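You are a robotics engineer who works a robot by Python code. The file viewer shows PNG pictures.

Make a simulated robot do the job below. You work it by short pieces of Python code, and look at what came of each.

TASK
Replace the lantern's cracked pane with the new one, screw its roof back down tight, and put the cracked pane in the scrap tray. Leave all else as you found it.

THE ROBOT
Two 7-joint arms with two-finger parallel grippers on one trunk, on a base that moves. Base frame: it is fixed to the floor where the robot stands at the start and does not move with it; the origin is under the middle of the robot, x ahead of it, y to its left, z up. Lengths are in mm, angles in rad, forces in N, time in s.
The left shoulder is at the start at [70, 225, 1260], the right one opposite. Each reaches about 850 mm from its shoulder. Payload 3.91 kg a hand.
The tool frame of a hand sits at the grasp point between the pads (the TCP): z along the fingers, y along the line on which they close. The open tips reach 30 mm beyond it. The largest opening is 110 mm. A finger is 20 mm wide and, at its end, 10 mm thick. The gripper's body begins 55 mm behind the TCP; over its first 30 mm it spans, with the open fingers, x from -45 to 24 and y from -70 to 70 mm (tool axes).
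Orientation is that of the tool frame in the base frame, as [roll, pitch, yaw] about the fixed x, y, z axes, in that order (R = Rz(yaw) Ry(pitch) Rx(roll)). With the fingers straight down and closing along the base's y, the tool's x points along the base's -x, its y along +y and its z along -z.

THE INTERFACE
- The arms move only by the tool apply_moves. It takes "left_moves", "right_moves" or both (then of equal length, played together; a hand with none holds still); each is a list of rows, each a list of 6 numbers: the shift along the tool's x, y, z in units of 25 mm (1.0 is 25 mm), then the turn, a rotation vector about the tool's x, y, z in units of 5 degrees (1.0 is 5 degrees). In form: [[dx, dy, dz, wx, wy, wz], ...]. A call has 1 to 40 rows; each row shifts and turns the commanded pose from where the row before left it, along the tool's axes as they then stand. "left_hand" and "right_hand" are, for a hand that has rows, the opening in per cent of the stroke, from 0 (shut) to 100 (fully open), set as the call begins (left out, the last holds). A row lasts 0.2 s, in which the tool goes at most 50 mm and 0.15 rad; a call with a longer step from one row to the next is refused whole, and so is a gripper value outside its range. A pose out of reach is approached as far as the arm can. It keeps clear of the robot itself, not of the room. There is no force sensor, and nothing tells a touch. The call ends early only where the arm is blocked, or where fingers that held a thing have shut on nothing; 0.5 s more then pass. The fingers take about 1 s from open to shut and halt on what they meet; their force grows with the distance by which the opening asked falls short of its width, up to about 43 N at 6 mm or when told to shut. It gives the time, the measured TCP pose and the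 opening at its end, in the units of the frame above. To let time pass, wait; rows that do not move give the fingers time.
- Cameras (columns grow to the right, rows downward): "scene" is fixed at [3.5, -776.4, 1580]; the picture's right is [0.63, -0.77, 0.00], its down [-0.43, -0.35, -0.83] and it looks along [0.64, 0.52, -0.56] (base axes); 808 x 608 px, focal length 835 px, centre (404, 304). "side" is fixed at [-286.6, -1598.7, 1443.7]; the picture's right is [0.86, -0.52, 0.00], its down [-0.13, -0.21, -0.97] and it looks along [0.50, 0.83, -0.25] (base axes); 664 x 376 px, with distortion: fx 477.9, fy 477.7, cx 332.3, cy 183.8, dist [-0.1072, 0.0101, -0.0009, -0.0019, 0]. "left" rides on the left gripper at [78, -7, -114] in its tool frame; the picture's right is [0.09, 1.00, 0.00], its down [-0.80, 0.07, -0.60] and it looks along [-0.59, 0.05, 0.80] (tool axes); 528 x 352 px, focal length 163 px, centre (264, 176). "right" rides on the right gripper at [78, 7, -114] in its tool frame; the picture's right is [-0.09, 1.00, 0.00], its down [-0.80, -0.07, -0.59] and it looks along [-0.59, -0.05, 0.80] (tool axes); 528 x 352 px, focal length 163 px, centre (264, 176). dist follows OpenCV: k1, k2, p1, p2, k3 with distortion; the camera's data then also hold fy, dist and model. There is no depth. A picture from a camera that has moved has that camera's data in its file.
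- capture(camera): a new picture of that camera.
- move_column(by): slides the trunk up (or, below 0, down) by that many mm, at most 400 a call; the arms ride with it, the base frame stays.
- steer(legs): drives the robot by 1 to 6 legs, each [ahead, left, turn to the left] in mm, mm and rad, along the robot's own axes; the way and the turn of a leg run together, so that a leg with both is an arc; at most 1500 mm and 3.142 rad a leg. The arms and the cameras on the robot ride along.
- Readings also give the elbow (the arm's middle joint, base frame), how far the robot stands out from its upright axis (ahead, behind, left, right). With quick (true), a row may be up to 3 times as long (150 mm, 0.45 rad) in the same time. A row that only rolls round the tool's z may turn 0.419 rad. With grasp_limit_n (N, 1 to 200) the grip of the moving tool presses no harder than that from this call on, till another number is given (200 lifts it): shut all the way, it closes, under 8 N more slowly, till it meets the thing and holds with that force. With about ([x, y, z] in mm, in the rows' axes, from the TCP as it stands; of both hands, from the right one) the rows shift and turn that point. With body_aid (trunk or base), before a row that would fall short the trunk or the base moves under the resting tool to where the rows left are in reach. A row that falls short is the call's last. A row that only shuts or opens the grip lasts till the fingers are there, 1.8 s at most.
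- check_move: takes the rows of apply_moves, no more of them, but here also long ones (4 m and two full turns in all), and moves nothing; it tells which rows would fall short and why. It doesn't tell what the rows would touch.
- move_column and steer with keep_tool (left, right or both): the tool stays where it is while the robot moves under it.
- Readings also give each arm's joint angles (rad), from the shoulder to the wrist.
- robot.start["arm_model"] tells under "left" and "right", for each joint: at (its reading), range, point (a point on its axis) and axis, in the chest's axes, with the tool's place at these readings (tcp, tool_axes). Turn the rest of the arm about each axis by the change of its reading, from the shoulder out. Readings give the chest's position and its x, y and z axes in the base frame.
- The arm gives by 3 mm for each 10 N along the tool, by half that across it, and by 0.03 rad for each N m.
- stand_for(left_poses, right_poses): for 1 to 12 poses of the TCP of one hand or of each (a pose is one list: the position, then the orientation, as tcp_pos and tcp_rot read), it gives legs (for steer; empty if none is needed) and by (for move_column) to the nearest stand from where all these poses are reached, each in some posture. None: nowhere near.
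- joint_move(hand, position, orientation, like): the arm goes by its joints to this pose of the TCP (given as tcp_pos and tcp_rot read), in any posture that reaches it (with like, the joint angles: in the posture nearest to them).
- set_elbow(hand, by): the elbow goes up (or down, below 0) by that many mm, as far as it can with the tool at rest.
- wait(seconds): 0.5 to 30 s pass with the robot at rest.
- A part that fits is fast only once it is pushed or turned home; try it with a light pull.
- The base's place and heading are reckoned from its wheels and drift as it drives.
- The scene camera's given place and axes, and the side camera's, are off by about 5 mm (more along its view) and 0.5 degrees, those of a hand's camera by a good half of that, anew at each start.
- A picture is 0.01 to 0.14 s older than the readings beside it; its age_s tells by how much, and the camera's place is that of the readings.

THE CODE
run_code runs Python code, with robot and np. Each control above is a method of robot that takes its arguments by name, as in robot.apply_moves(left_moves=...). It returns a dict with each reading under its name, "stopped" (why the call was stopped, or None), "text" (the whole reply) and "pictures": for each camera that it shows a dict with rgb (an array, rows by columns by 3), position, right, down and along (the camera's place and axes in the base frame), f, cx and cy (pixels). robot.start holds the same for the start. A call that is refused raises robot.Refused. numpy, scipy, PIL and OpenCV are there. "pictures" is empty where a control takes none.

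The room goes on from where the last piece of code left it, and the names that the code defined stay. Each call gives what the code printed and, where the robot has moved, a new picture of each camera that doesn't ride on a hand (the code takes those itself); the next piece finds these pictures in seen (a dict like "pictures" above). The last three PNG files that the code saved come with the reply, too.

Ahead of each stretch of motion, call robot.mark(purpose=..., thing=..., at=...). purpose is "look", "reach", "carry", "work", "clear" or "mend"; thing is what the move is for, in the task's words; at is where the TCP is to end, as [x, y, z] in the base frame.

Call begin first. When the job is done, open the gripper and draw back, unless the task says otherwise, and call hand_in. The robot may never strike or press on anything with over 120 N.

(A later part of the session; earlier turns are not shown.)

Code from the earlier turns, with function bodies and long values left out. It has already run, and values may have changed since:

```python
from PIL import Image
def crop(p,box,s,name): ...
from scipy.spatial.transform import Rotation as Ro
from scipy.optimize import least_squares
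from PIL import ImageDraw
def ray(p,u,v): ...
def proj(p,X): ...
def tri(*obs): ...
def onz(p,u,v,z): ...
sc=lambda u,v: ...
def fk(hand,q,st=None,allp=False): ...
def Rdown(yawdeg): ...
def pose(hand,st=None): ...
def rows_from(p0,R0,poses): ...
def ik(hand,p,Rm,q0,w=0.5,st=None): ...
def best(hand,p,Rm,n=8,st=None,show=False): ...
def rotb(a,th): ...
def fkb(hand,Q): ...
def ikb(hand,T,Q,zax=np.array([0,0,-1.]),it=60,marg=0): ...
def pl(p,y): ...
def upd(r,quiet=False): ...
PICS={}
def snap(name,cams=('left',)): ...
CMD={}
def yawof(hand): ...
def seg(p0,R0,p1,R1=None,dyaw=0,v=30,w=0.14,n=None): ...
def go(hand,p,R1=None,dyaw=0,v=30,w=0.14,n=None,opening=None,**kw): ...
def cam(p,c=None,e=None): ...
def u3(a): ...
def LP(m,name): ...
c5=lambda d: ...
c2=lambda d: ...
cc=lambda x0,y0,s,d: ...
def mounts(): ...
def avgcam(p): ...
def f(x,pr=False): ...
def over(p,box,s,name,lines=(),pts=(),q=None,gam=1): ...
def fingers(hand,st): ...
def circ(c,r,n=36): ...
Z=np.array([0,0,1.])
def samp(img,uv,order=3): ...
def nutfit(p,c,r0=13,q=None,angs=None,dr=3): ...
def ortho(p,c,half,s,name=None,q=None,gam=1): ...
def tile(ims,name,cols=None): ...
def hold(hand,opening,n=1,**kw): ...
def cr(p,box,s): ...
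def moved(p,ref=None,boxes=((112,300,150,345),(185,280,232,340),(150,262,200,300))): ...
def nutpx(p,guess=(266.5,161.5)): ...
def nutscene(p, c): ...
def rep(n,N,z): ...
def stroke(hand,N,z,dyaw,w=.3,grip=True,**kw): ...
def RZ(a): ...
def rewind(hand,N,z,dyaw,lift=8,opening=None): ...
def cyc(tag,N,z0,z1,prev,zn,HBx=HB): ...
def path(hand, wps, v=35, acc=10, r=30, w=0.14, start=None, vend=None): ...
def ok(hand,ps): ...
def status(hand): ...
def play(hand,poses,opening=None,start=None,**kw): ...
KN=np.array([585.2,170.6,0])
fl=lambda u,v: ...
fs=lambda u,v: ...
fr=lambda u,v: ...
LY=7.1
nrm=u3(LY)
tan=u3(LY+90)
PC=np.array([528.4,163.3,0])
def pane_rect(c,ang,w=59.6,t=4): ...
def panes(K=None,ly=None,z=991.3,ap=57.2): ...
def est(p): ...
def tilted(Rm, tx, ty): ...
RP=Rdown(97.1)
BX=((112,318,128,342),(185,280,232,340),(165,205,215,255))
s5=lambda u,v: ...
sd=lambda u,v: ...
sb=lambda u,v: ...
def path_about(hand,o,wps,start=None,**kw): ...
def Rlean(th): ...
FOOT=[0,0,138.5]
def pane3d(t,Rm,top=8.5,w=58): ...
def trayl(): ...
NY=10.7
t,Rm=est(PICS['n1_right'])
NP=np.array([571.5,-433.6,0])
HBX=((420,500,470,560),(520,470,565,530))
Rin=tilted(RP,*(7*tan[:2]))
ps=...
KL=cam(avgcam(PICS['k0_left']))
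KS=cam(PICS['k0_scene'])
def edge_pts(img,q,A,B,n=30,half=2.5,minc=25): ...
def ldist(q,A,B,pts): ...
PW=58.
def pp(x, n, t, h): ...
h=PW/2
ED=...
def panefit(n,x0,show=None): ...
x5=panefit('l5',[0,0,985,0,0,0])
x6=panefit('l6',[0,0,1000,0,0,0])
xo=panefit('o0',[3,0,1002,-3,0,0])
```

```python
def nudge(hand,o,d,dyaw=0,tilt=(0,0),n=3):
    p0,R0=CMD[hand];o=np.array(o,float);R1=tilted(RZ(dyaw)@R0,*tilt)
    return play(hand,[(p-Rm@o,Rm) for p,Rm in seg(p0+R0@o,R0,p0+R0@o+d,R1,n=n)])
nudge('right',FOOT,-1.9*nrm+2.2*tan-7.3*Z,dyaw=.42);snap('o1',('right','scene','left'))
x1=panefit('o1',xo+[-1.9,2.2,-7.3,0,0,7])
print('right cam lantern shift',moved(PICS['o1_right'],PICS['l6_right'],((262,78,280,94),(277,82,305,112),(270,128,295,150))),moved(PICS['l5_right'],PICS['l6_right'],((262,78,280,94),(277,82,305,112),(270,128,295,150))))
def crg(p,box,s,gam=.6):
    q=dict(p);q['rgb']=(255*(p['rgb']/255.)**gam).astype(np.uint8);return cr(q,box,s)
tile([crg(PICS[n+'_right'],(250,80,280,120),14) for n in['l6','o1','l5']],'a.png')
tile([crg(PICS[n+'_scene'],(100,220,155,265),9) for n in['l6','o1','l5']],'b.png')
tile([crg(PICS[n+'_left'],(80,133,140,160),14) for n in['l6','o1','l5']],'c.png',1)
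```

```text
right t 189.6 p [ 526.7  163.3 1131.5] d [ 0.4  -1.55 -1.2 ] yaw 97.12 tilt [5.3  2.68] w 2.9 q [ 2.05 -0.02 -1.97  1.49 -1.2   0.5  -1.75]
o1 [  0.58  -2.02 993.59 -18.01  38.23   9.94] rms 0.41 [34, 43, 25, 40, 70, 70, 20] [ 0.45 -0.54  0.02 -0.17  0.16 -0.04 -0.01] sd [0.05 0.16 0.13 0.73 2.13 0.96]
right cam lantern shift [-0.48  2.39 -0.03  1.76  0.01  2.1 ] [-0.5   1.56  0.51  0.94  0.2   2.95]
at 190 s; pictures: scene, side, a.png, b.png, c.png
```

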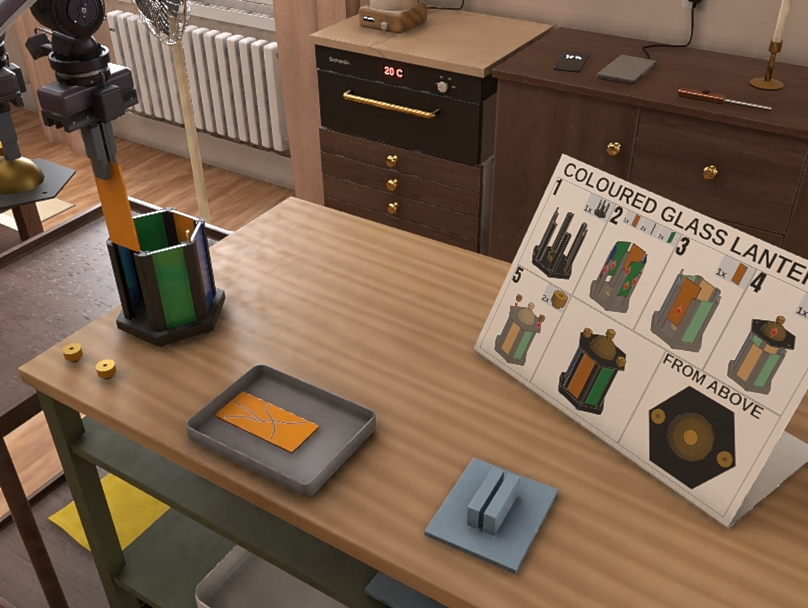

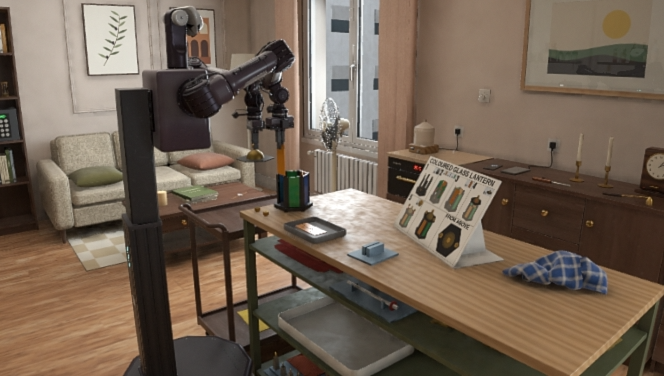

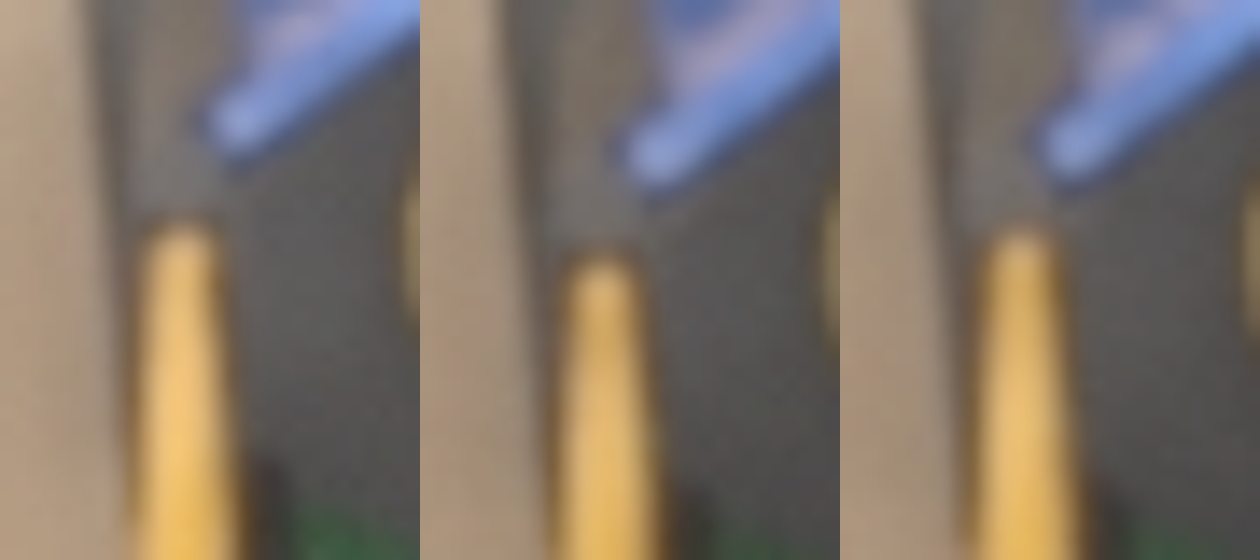

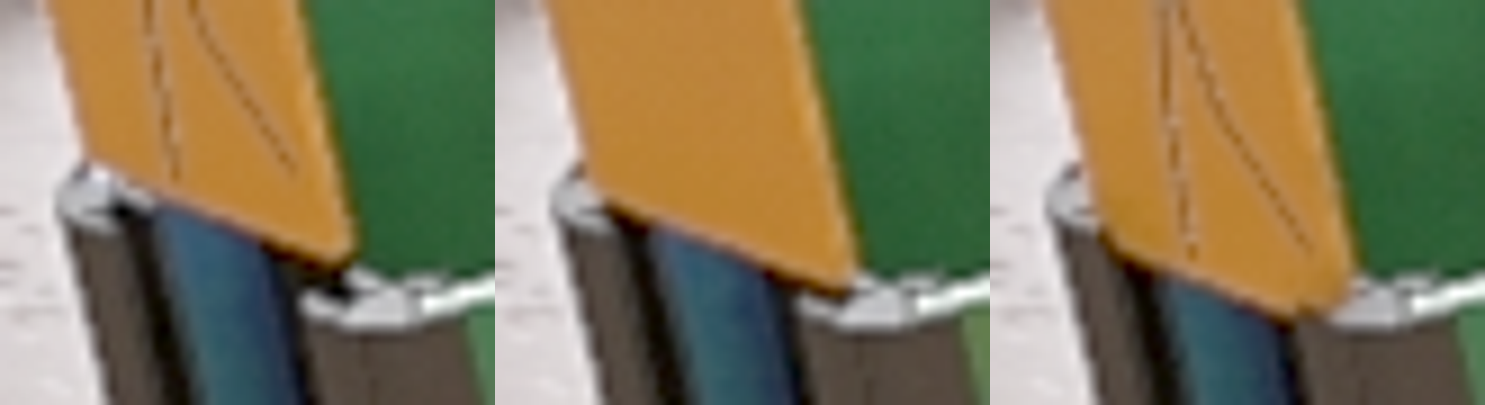

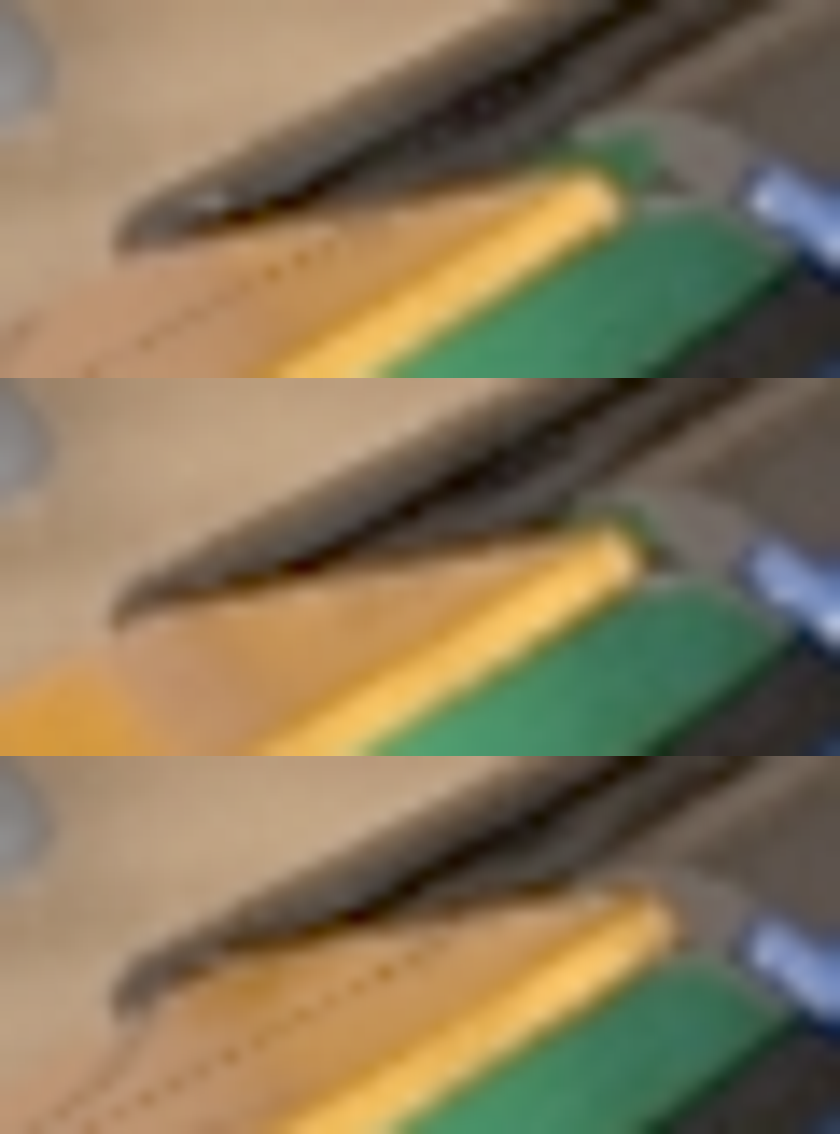

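```python
robot.mark(purpose='work',thing="slide the new pane down into the lantern's slots",at=[528,163.5,998])
p0,R0=CMD['right']
play('right',[(p0+.5*tan+.1*nrm-Z*d,R0) for d in(.7,2.5,4.5,6.5,8.5)]);snap('o2',('right','scene','left'))
x2=panefit('o2',x1+[0,.5,-8,0,0,0]);print(moved(PICS['o2_scene'],PICS['l6_scene'],BX))
tile([crg(PICS[n+'_right'],(245,80,285,145),8) for n in['o1','o2','l5']],'a.png')
tile([crg(PICS[n+'_scene'],(100,220,155,265),9) for n in['o2','l5']],'b.png')
tile([crg(PICS[n+'_left'],(80,133,140,160),14) for n in['o2','l5']],'c.png',1)
```

```text
right t 190.8 p [ 527.9  165.8 1128.8] d [1.56 0.44 4.6 ] yaw 97.17 tilt [8.64 8.14] w 2.9 q [ 2.04 -0.02 -1.97  1.48 -1.19  0.49 -1.75]
o2 [  1.61   0.1  989.27 -19.13  36.96  10.46] rms 0.37 [43, 30, 25, 40, 70, 69, 20] [ 0.29 -0.43 -0.04 -0.15  0.1  -0.06  0.04] sd [0.05 0.16 0.14 0.72 2.1  0.9 ]
[-0.03 -0.02  0.01 -0.01 -0.    0.01]
at 191 s; pictures: scene, side, a.png, b.png, c.png
```

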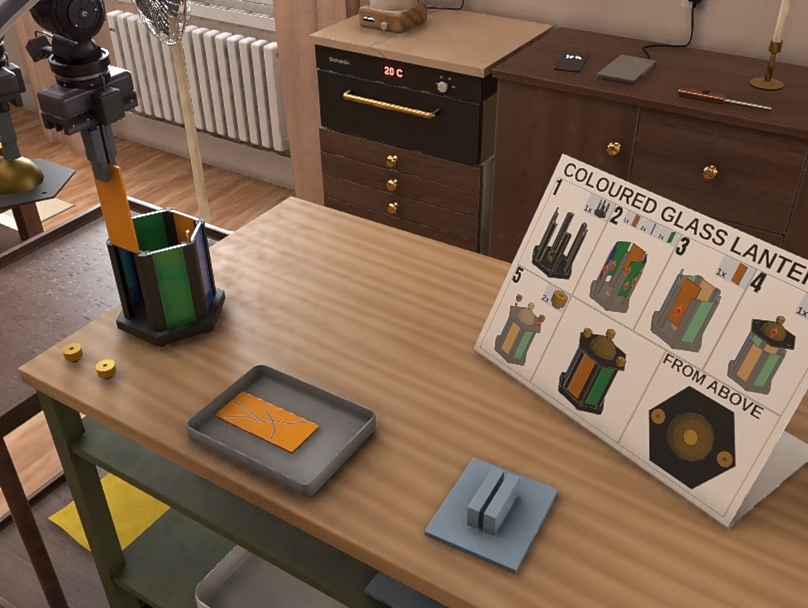

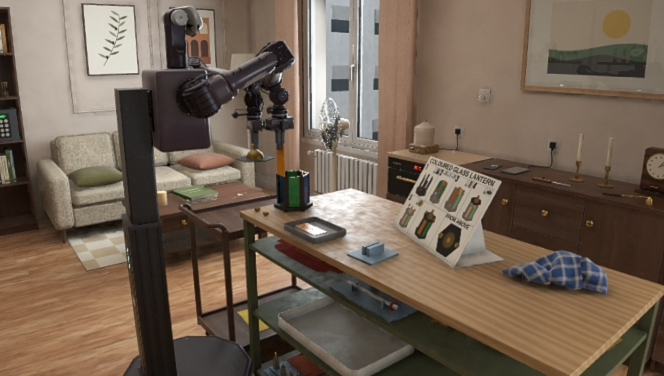

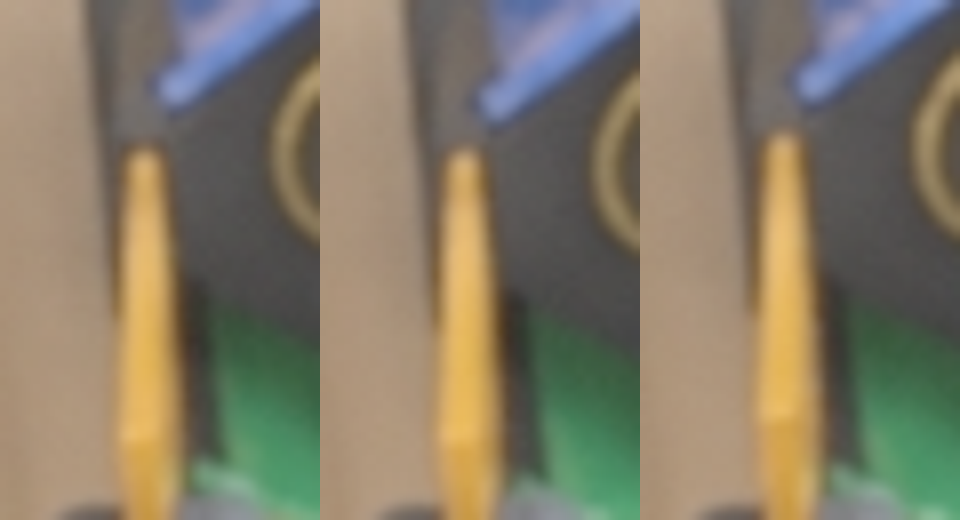

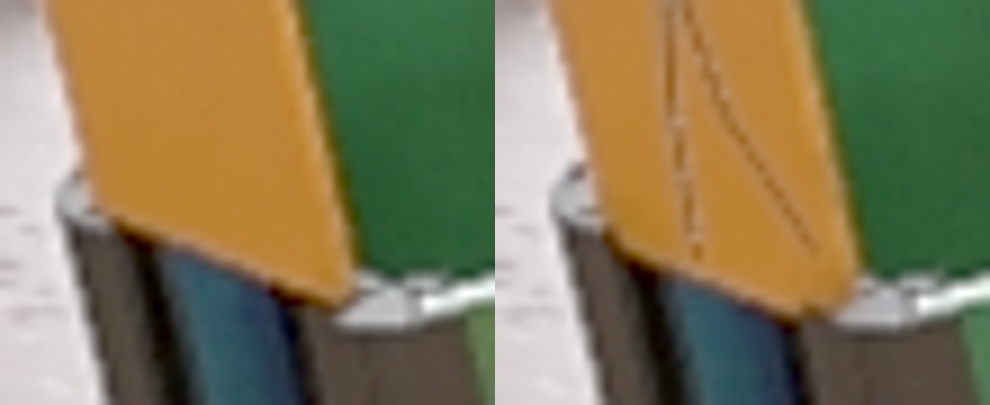

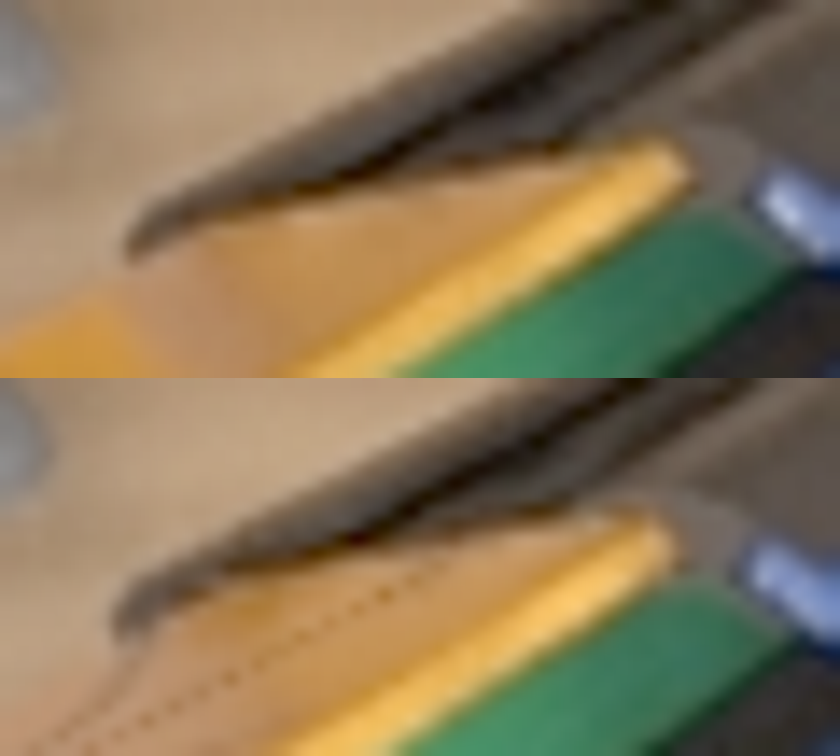

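```python
LB=[((131,140,150,158),991),((158,163,178,184),998),((88,172,108,192),998),((128,192,150,207),991),((160,104,182,124),862),((104,58,130,80),860),((140,51,165,74),860),((60,122,86,148),860),((185,128,201,168),865)]
def leftcam(n,ref='l6'):
    m=moved(PICS[n+'_left'],PICS[ref+'_left'],[b for b,z in LB]).reshape(-1,2)
    uv=np.array([[(b[0]+b[2])/2,(b[1]+b[3])/2] for b,z in LB]);X=np.array([onz(KL,*u,z) for u,(b,z) in zip(uv,LB)]);g=np.isfinite(m).all(1)
    f=lambda e:np.r_[((proj(cam(KL,np.zeros(6),e),X)-uv-m)[g]/.07).ravel(),e/[1,1,1,2,2,2]]
    s=least_squares(f,np.zeros(6),loss='soft_l1');return cam(KL,np.zeros(6),s.x),s.x,s.fun[:-6].std()*.07
def panefit(n,x0,w=None):
    kl,e,rm=leftcam(n);Q={'scene':KS,'left':kl};x=np.r_[np.array(x0,float)[:6],56.]
    sc=lambda a,y:(a[0],a[1]*y[6]/PW,a[2])
    for half in(2.5,2,1.5):
        E=[edge_pts(PICS[n+'_'+c]['rgb'],Q[c],pp(x,*sc(a,x)),pp(x,*sc(b,x)),k,half,12) for c,a,b,k in ED]
        f=lambda y:np.concatenate([ldist(Q[c],pp(y,*sc(a,y)),pp(y,*sc(b,y)),e) for (c,a,b,k),e in zip(ED,E) if len(e)]+[y[5:6]/15,(y[6:]-(w or 56))*(100 if w else .01)])
        s=least_squares(f,x,loss='soft_l1',f_scale=.2);x=s.x
    print(n,x,'rms %.2f'%s.fun.std(),'camshift',e,'%.2f'%rm);return x
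for w in(None,55.5):
    for n,x in[('l5',x5),('l6',x6),('o0',xo),('o1',x1),('o2',x2)]: panefit(n,x,w)
RB=((262,78,280,94),(277,82,305,112),(270,128,295,150))
for n in['l5','o0','o1','o2']: print(n,moved(PICS[n+'_right'],PICS['l6_right'],RB),est(PICS[n+'_right'])[0],moved(PICS[n+'_scene'],PICS['l6_scene'],((45,65,125,125),)),PICS[n+'_right']['st']['chest position'])
```

```text
l5 [  1.26   0.68 984.56  -5.75   4.21  -0.58  54.64] rms 0.19 camshift [ 0.45  0.21 -0.18 -0.28  0.61 -0.35] 0.04
l6 [  0.21   1.15 998.73  -5.64   1.68  -0.84  54.53] rms 0.19 camshift [0. 0. 0. 0. 0. 0.] 0.00
o0 [   2.12   -1.42 1001.47   -8.03    4.89  -10.38   54.49] rms 0.21 camshift [ 0.3   0.13 -0.1  -0.28  0.22  0.08] 0.08
o1 [  0.31   0.21 993.85  -8.62   5.01  -1.    54.59] rms 0.18 camshift [ 0.03  0.08 -0.14 -0.27 -0.12  0.66] 0.08
o2 [  0.23   1.85 990.56  -9.3   -0.14  -2.67  54.46] rms 0.18 camshift [-1.52 -0.35  0.07 -0.44 -2.03  0.99] 0.04
l5 [  1.22   0.47 984.63  -6.66   7.26  -0.71  55.5 ] rms 0.22 camshift [ 0.45  0.21 -0.18 -0.28  0.61 -0.35] 0.04
l6 [  0.19   0.97 998.74  -6.58   3.99  -0.34  55.5 ] rms 0.23 camshift [0. 0. 0. 0. 0. 0.] 0.00
o0 [   2.14   -1.6  1001.46   -9.53    7.64   -8.93   55.5 ] rms 0.26 camshift [ 0.3   0.13 -0.1  -0.28  0.22  0.08] 0.08
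o1 [  0.31   0.05 993.84  -9.74   7.59  -0.02  55.5 ] rms 0.22 camshift [ 0.03  0.08 -0.14 -0.27 -0.12  0.66] 0.08
o2 [  0.23   1.67 990.55 -10.8    2.76  -1.49  55.5 ] rms 0.24 camshift [-1.52 -0.35  0.07 -0.44 -2.03  0.99] 0.04
l5 [-0.5   1.56  0.51  0.94  0.2   2.95] [ 528.51  162.71 1123.74] [ 3.38 10.96] [65.6, 104.4, 1340.3]
o0 [-1.51  0.42 -1.34  0.32 -0.95 -0.36] [ 528.48  162.56 1139.33] [ 0.8  -1.54] [67.0, 103.1, 1340.2]
o1 [-0.48  2.39 -0.03  1.76  0.01  2.1 ] [ 526.48  163.69 1131.81] [0.09 4.51] [66.9, 103.3, 1340.2]
o2 [-0.2   4.17  0.21  3.33  0.57  4.53] [ 526.94  165.72 1128.45] [0.19 7.33] [64.7, 102.8, 1339.4]
at 191 s; pictures: none, as the robot has not moved
```

```python
def orthoL(p,z=991.3,nr=(-14,36),tr=(-48,52),s=10,q=None,d=(0,0,0)):
    q=q or cam(avgcam(p));gn=np.arange(nr[0],nr[1],1/s)+.5/s;gt=(np.arange(tr[0],tr[1],1/s)+.5/s)[::-1]
    N,T=np.meshgrid(gn,gt);N,T=N+d[0]-d[2]*T/1000,T+d[1]+d[2]*N/1000
    X=PC+Z*z+N[...,None]*nrm+T[...,None]*tan
    return samp(p['rgb'],proj(q,X.reshape(-1,3)).reshape(N.shape+(2,)))
def stripe(p,q,A,B,ch,n=25,half=5):
    d=(B-A)/np.linalg.norm(B-A);nn=np.cross(Z,d);ts=np.arange(-half,half+.01,.1)
    X=A+(B-A)*np.linspace(0,1,n)[:,None,None]+ts[None,:,None]*nn
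    v=samp(p['rgb'],proj(q,X.reshape(-1,3)).reshape(n,len(ts),2))@np.array(ch,float);return ts,v.mean(0)
# align each picture to l0 on the tops of the other panes
pts=[]
for a in(0,60,120,240,300):
    for u in np.arange(-29,29.1,1):
        for v in np.arange(-2.6,2.7,.65): pts.append(KN+(57.2+v)*u3(LY+a)+u*u3(LY+a+90)+Z*991.3)
pts=np.array(pts);loc=np.c_[(pts-PC)@nrm,(pts-PC)@tan]
keep=((loc[:,1]>0)|(loc[:,0]>48));pts=pts[keep];loc=loc[keep]
def val(p,d):
    X=pts+np.outer(d[0]-d[2]*loc[:,1]/1000+d[3]*loc[:,0]/1000,nrm)+np.outer(d[1]+d[2]*loc[:,0]/1000+d[3]*loc[:,1]/1000,tan);return samp(p['rgb'],proj(cam(avgcam(p)),X),1)
v0=val(PICS['l0_right'],np.zeros(4));AL={}
def align(n):
    p=PICS[n+'_right'];s=least_squares(lambda d:(val(p,d)*d[4]-v0).ravel(),[.01,.01,.01,.01,1],x_scale=[1,1,10,10,.1],loss='soft_l1',f_scale=6);AL[n]=s.x;return s.x
def show(ns,name):
    ims=[]
    for n in ns:
        d=align(n);a=orthoL(PICS[n+'_right'],nr=(-10,12),tr=(8,40),s=12,d=d)
        g=a[...,0]-a[...,2];gt=(np.arange(8,40,1/12)+.5/12)[::-1];gn=np.arange(-10,12,1/12)+.5/12
        row=g[(gt>21)&(gt<25)].mean(0);w=np.clip(row-.4*row.max(),0,None);nc=(w*gn).sum()/w.sum()
        col=g[:,np.abs(gn-nc)<1].mean(1);te=gt[np.argmax((col>.5*col[(gt>20)&(gt<23)].mean())&(gt<33))]
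        print(n,d,'pane n %.2f end t %.2f'%(nc,te))
        im=Image.fromarray((255*(np.clip(a,0,255)/255)**.55).astype(np.uint8));dr=ImageDraw.Draw(im);dr.line([120,0,120,384],fill=(0,255,255));dr.line([0,12.5*12,264,12.5*12],fill=(0,255,255));dr.text((3,3),n);ims.append(im)
    tile(ims,name,4)
show(['l0','l1','l2','l3','l5','o0','o1','o2'],'a.png')
```

```text
l0 [-0.  0. -0.  0.  1.] pane n 0.06 end t 28.13
l1 [ 0.85  2.32 -8.25 -9.27  1.  ] pane n -0.19 end t 26.88
l2 [  0.79   2.56  -5.56 -17.67   1.17] pane n -0.31 end t 26.71
l3 [ 1.39  1.16 -4.79 -8.35  1.09] pane n -0.88 end t 27.38
l5 [ 0.74  0.57 -1.17  0.77  1.03] pane n -0.08 end t 28.63
o0 [ 0.12  0.41  0.27 -1.11  1.01] pane n 1.24 end t 24.46
o1 [-0.5   0.22 -1.79 -2.64  1.05] pane n -0.42 end t 26.96
o2 [ 0.81  1.32 -2.93 -1.33  1.04] pane n -0.71 end t 28.88
at 191 s; pictures: a.png
```

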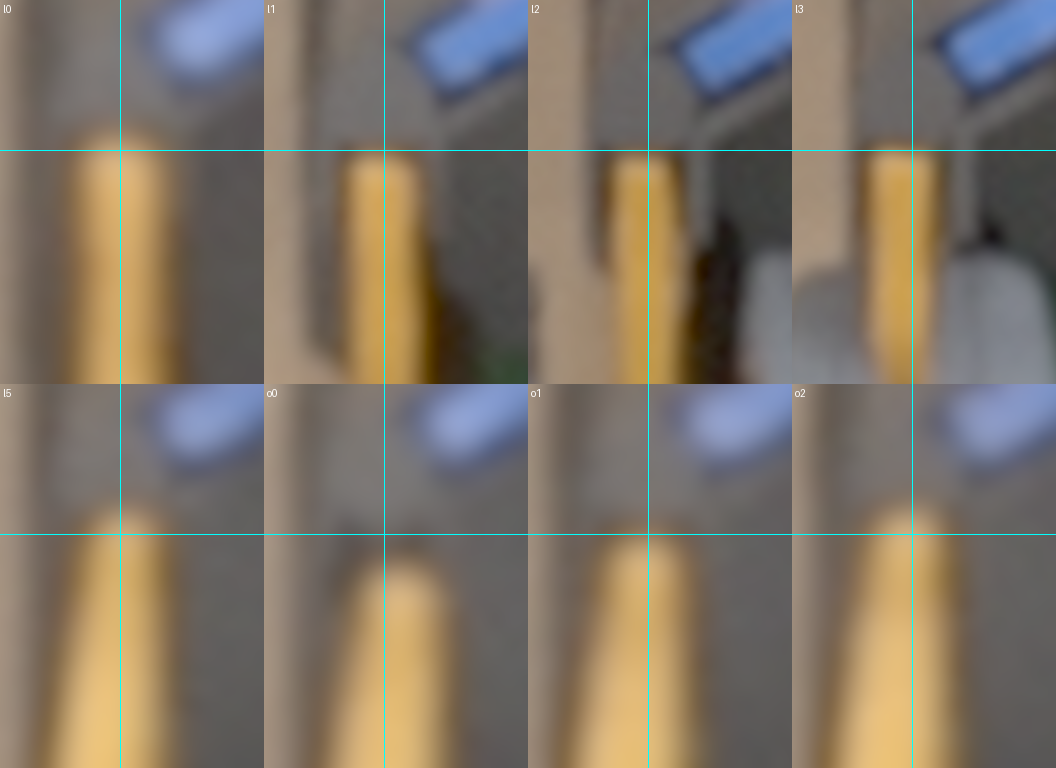

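```python
p0,R0=CMD['right']
play('right',[(p0+t_*tan+n_*nrm+Z*d,R0) for t_,n_,d in[(-.1,.1,2),(-.4,.3,3),(-.7,.5,3),(-1.0,.6,2.8)]]);snap('o3',('right','scene','left'))
x3=panefit('o3',[.6,1,990,-9,2,0]);print(moved(PICS['o3_scene'],PICS['l6_scene'],BX));print(est(PICS['o3_right'])[0])
show(['l0','l5','o2','o3'],'a.png')
tile([crg(PICS[n+'_scene'],(100,220,155,265),9) for n in['o2','o3','l5']],'b.png')
```

```text
right t 191.7 p [ 528.4  165.6 1128.8] d [1.34 1.16 1.8 ] yaw 97.23 tilt [5.53 8.77] w 2.9 q [ 2.04 -0.02 -1.97  1.49 -1.19  0.49 -1.75]
o3 [  0.4    2.05 990.42  -6.67  -1.7   -2.72  54.52] rms 0.17 camshift [-0.54  0.31  0.02 -0.25 -0.31  0.86] 0.04
[-0.02 -0.    0.01 -0.01  0.    0.  ]
[ 527.19  165.39 1128.58]
l0 [-0.  0. -0.  0.  1.] pane n 0.06 end t 28.13
l5 [ 0.74  0.57 -1.17  0.77  1.03] pane n -0.08 end t 28.63
o2 [ 0.81  1.32 -2.93 -1.33  1.04] pane n -0.71 end t 28.88
o3 [ 0.47  1.1  -3.37 -1.62  1.05] pane n -0.74 end t 28.79
at 192 s; pictures: scene, side, a.png, b.png
```

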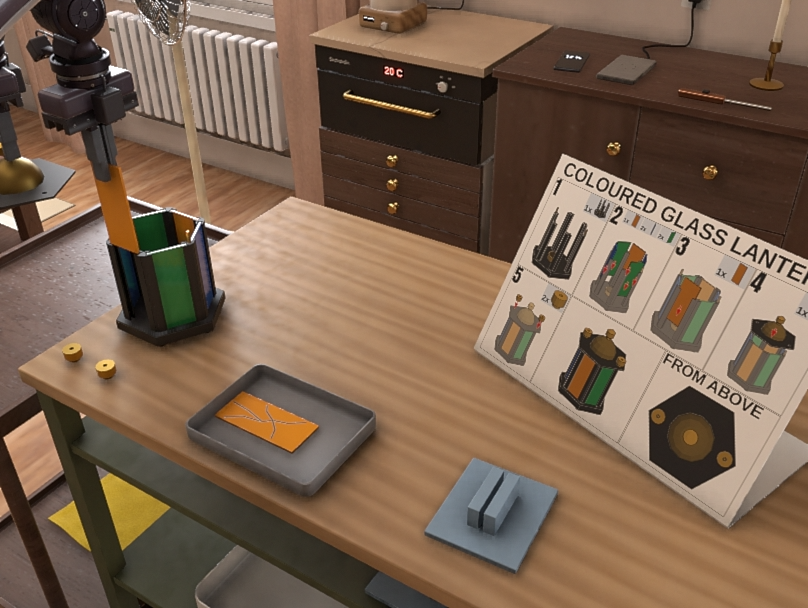

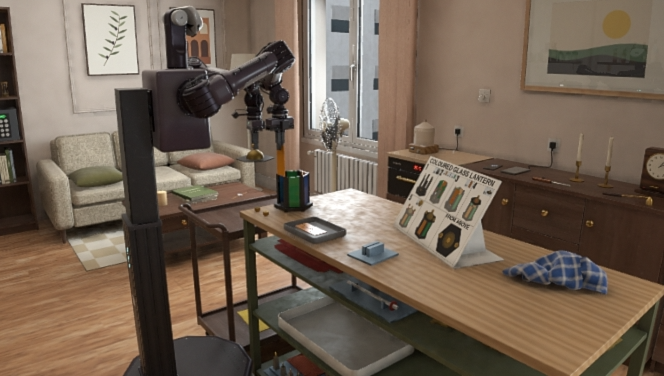

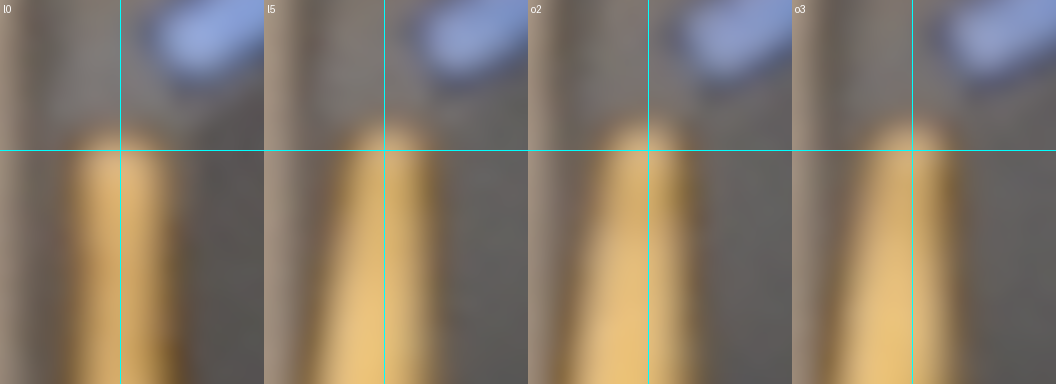

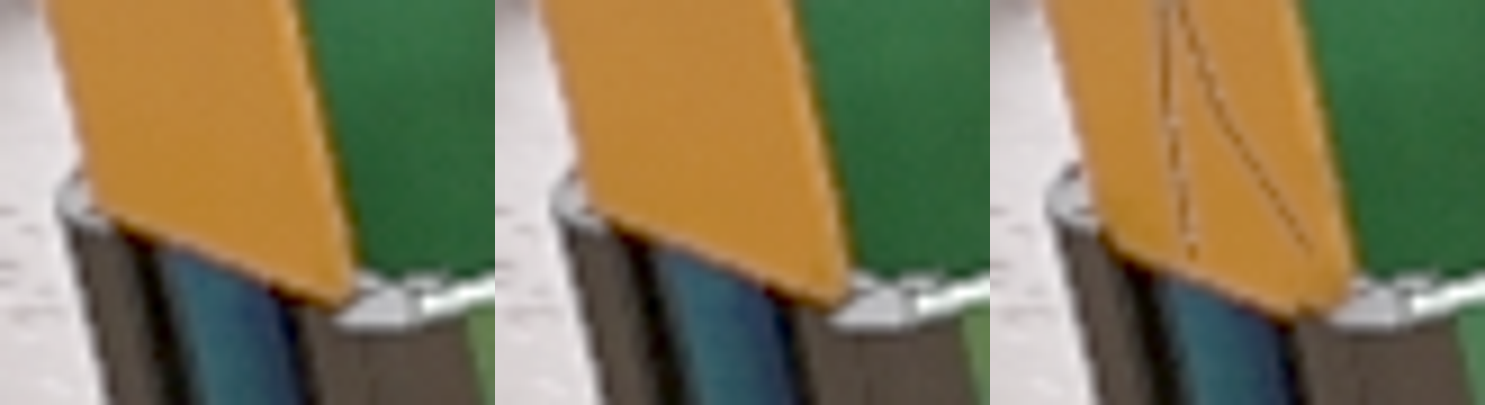

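```python
robot.mark(purpose='mend',thing="new pane, caught at the mouth of the slots",at=[528,164,1130])
p0,R0=CMD['right']
play('right',[(p0+Z*d,R0) for d in(1.6,3.0)]);snap('o4',('right','scene','left'))
x4=panefit('o4',[.6,1,991.5,-7,2,0]);print(moved(PICS['o4_scene'],PICS['l6_scene'],BX));print(est(PICS['o4_right'])[0])
show(['l0','l5','o3','o4'],'a.png')
```

```text
right t 192.5 p [ 527.8  163.3 1129.1] d [ 0.74 -1.14 -0.9 ] yaw 97.23 tilt [4.3  2.56] w 2.9 q [ 2.04 -0.02 -1.97  1.49 -1.19  0.49 -1.76]
o4 [  0.43  -0.17 990.67  -5.68   6.05  -1.28  54.63] rms 0.17 camshift [ 0.47 -0.04 -0.12  0.07  0.67  0.18] 0.10
[-0.01 -0.    0.01  0.02  0.    0.  ]
[ 527.33  163.97 1129.82]
l0 [-0.  0. -0.  0.  1.] pane n 0.06 end t 28.13
l5 [ 0.74  0.57 -1.17  0.77  1.03] pane n -0.08 end t 28.63
o3 [ 0.47  1.1  -3.37 -1.62  1.05] pane n -0.74 end t 28.79
o4 [ 0.22  0.15 -0.75  2.63  1.03] pane n -0.51 end t 27.46
at 193 s; pictures: scene, side, a.png
```

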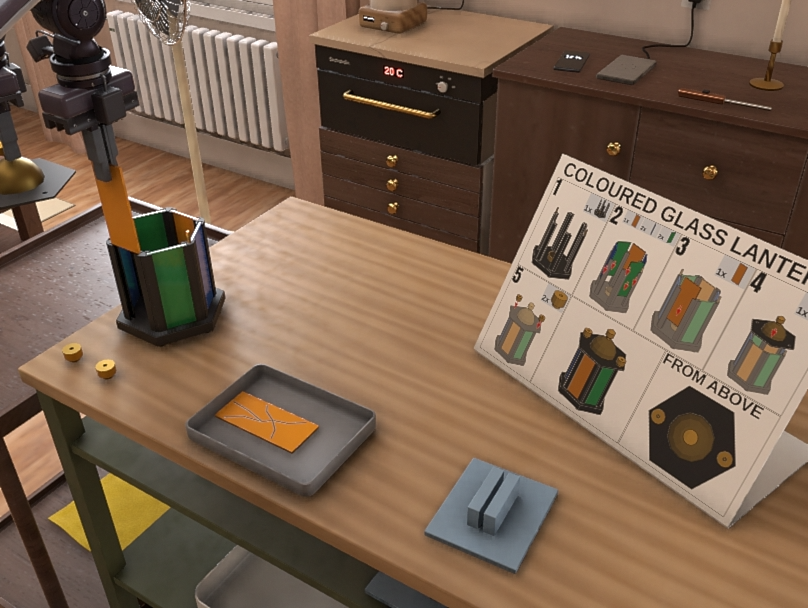

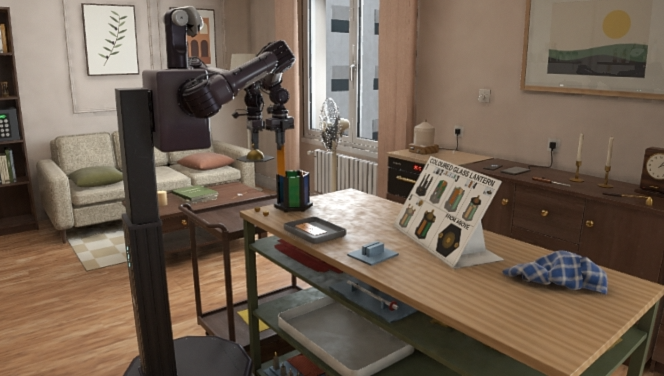

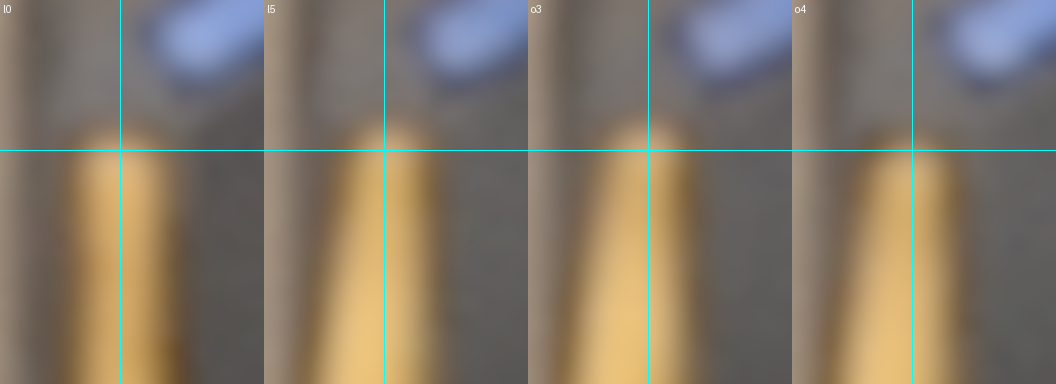

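```python
p0,R0=CMD['right']
play('right',[(p0+t_*tan+n_*nrm+Z*d,R0) for t_,n_,d in[(.6,.4,0),(.6,.4,-.4),(.6,.4,-.9),(.6,.4,-1.5),(.6,.4,-2.2),(.6,.4,-3)]]);snap('o5',('right','scene','left'))
x5_=panefit('o5',[.8,.6,989,-7,2,0]);print(moved(PICS['o5_scene'],PICS['l6_scene'],BX));print(est(PICS['o5_right'])[0])
show(['l0','l5','o4','o5'],'a.png')
tile([crg(PICS[n+'_scene'],(100,220,155,265),9) for n in['o4','o5','l5']],'b.png')
```

```text
right t 194.0 p [ 527.6  164.8 1126.6] d [ 0.22 -0.29 -0.4 ] yaw 97.23 tilt [4.05 4.55] w 2.9 q [ 2.04 -0.02 -1.98  1.48 -1.19  0.49 -1.76]
o5 [  1.27   1.21 988.26  -7.43   6.59  -1.64  54.58] rms 0.18 camshift [ 0.17  0.1  -0.22 -0.38  0.11  0.07] 0.04
[-0.01 -0.01  0.01  0.   -0.    0.  ]
[ 526.97  165.27 1126.5 ]
l0 [-0.  0. -0.  0.  1.] pane n 0.06 end t 28.13
l5 [ 0.74  0.57 -1.17  0.77  1.03] pane n -0.08 end t 28.63
o4 [ 0.22  0.15 -0.75  2.63  1.03] pane n -0.51 end t 27.46
o5 [-0.48  0.74 -0.68 -1.26  1.08] pane n 0.10 end t 28.71
at 194 s; pictures: scene, side, a.png, b.png
```

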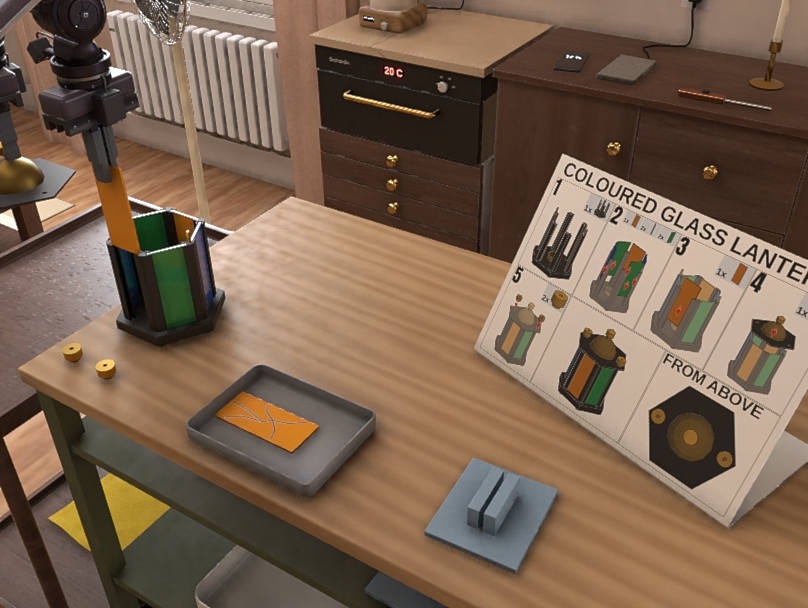

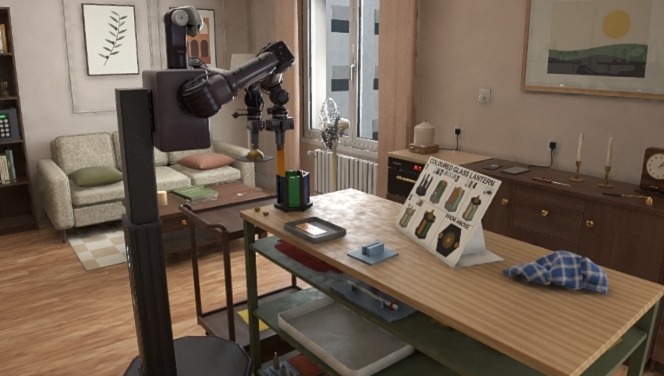

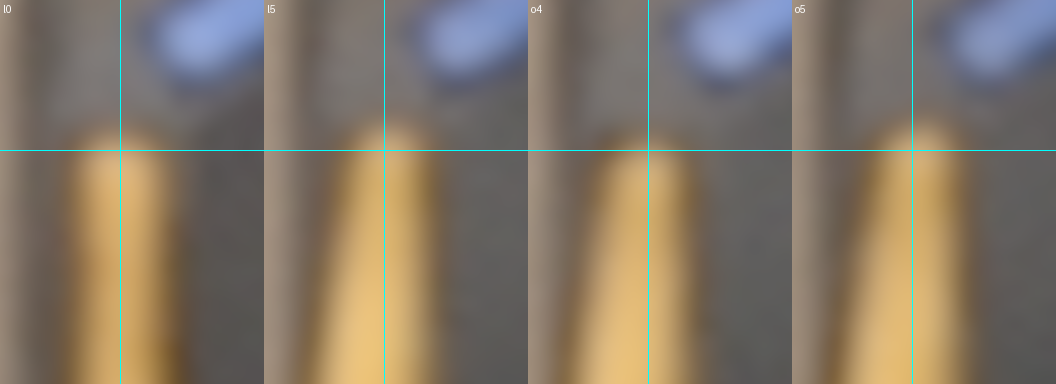

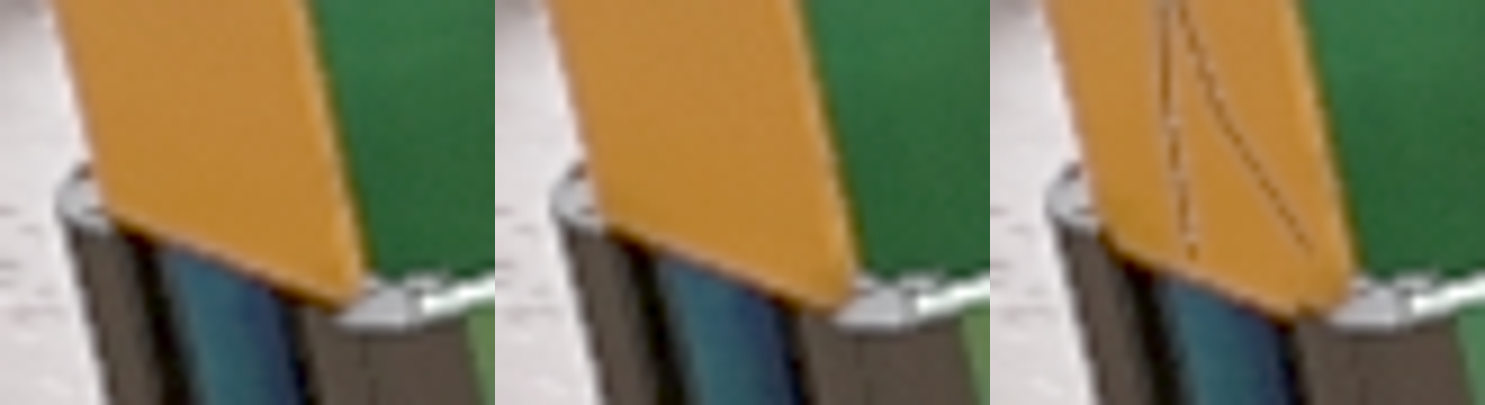

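```python
robot.mark(purpose='work',thing="slide the new pane down into the lantern's slots",at=[527.8,164.5,998])
p0,R0=CMD['right']
play('right',[(p0-Z*d,R0) for d in(1.5,4,7,10)]);snap('o6',('right','scene','left'))
x6_=panefit('o6',[1.2,1.2,978.5,-7,5,0]);e=est(PICS['o6_right'])[0]-CMD['right'][0];print(e)
if e[2]<1.8:
    play('right',path('right',[(p0+.3*nrm-.5*tan-Z*120,)],v=12,acc=4));snap('o7',('right','scene','left'))
    print(est(PICS['o7_right'])[0]-CMD['right'][0],moved(PICS['o7_scene'],PICS['l6_scene'],BX),leftcam('o7')[1])
    tile([cr(PICS[n+'_scene'],(90,210,230,350),4.5) for n in['l4','o7']],'b.png')
```

```text
right t 195.1 p [ 528.2  165.1 1116.3] d [ 0.82  0.01 -0.7 ] yaw 97.23 tilt [4.3  2.56] w 2.9 q [ 2.02 -0.03 -1.99  1.48 -1.18  0.47 -1.75]
o6 [  1.14   1.04 977.97  -6.95   7.28  -0.08  54.61] rms 0.22 camshift [-0.25 -0.02 -0.16 -0.16 -0.66  0.53] 0.06
[ 0.26  0.65 -0.61]
right t 197.7 p [ 529.1  163.2 1006.7] d [ 1.36 -1.43 -0.3 ] yaw 97.23 tilt [4.05 4.55] w 2.9 q [ 1.8  -0.08 -2.11  1.41 -1.04  0.3  -1.75]
[ 0.78 -0.57 -0.92] [-0.01 -0.01  0.02  0.    0.02 -0.  ] [-0.3   0.12  0.01  0.14 -0.67  0.92]
at 198 s; pictures: scene, side, b.png
```

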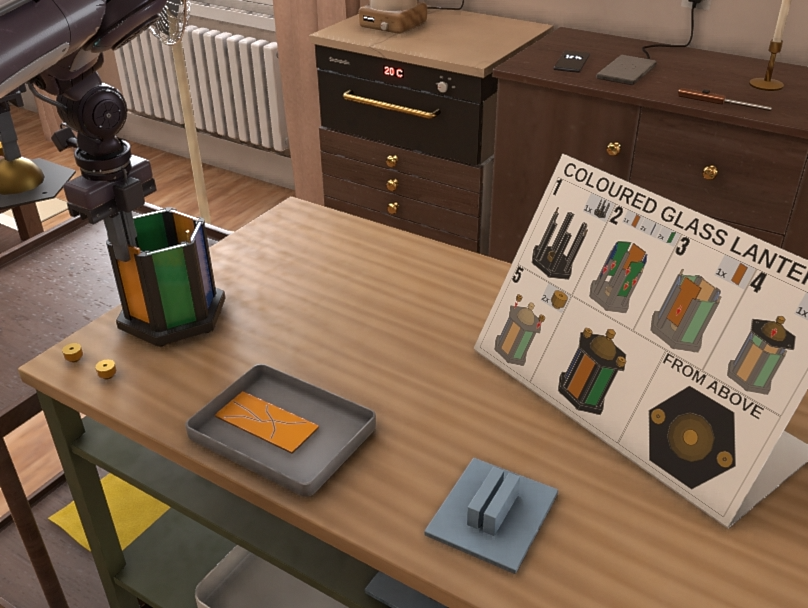

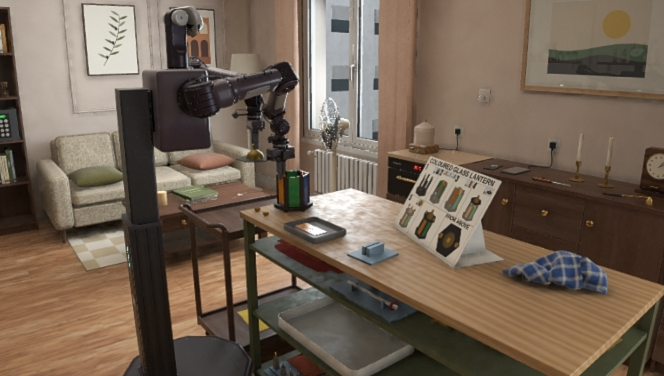

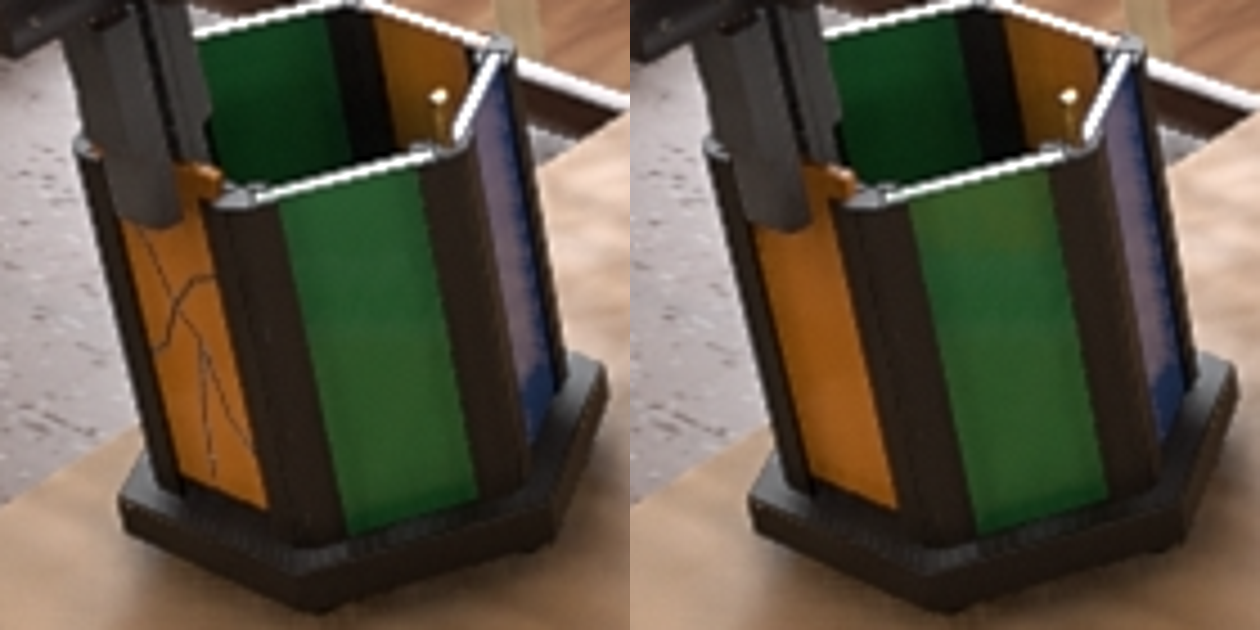

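```python
p0,R0=CMD['right']
play('right',[(p0-Z*d,R0) for d in(3,6,8,9.5,10.7,11.5)]);snap('o8',('right','scene','left'))
print(est(PICS['o8_right'])[0],leftcam('o8')[1])
play('right',[(p0-Z*9,R0)])
robot.mark(purpose='clear',thing="new pane",at=[400,-130,1200])
hold('right',20);snap('o9',('right','scene','left'))
tile([cr(PICS[n+'_scene'],(90,210,230,350),3.5) for n in['l3','o8','o9']],'b.png')
show(['l2','o9','l3','o8'],'a.png')
tile([cr(PICS[n+'_right'],(230,100,300,200),5) for n in['l2','o9']],'c.png')
```

```text
right t 199.1 p [528.7 164.6 998.5] d [ 0.96 -0.03  3.  ] yaw 97.23 tilt [4.92 5.66] w 2.9 q [ 1.79 -0.09 -2.12  1.4  -1.03  0.3  -1.76]
[528.06 164.81 997.92] [-0.79  0.52 -0.48 -1.78 -1.08  0.54]
right t 199.6 p [528.7 164.6 998.5] d [ 0.96 -0.03  0.5 ] yaw 97.23 tilt [2.93 5.41] w 2.9 q [ 1.79 -0.09 -2.12  1.4  -1.03  0.3  -1.76]
right t 200.5 p [528.3 162.9 997.4] d [ 0.56 -1.73 -0.6 ] yaw 97.23 tilt [2.07 4.29] w 20.1 q [ 1.78 -0.09 -2.12  1.4  -1.03  0.3  -1.76]
l2 [  0.79   2.56  -5.56 -17.67   1.17] pane n -0.31 end t 26.71
o9 [  0.63   1.67 -11.24  -7.8    1.15] pane n -0.19 end t 26.54
l3 [ 1.39  1.16 -4.79 -8.35  1.09] pane n -0.88 end t 27.38
o8 [  1.09   3.37  -9.79 -20.04   1.05] pane n -0.30 end t 26.54
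at 200 s; pictures: scene, side, b.png, a.png, c.png
```

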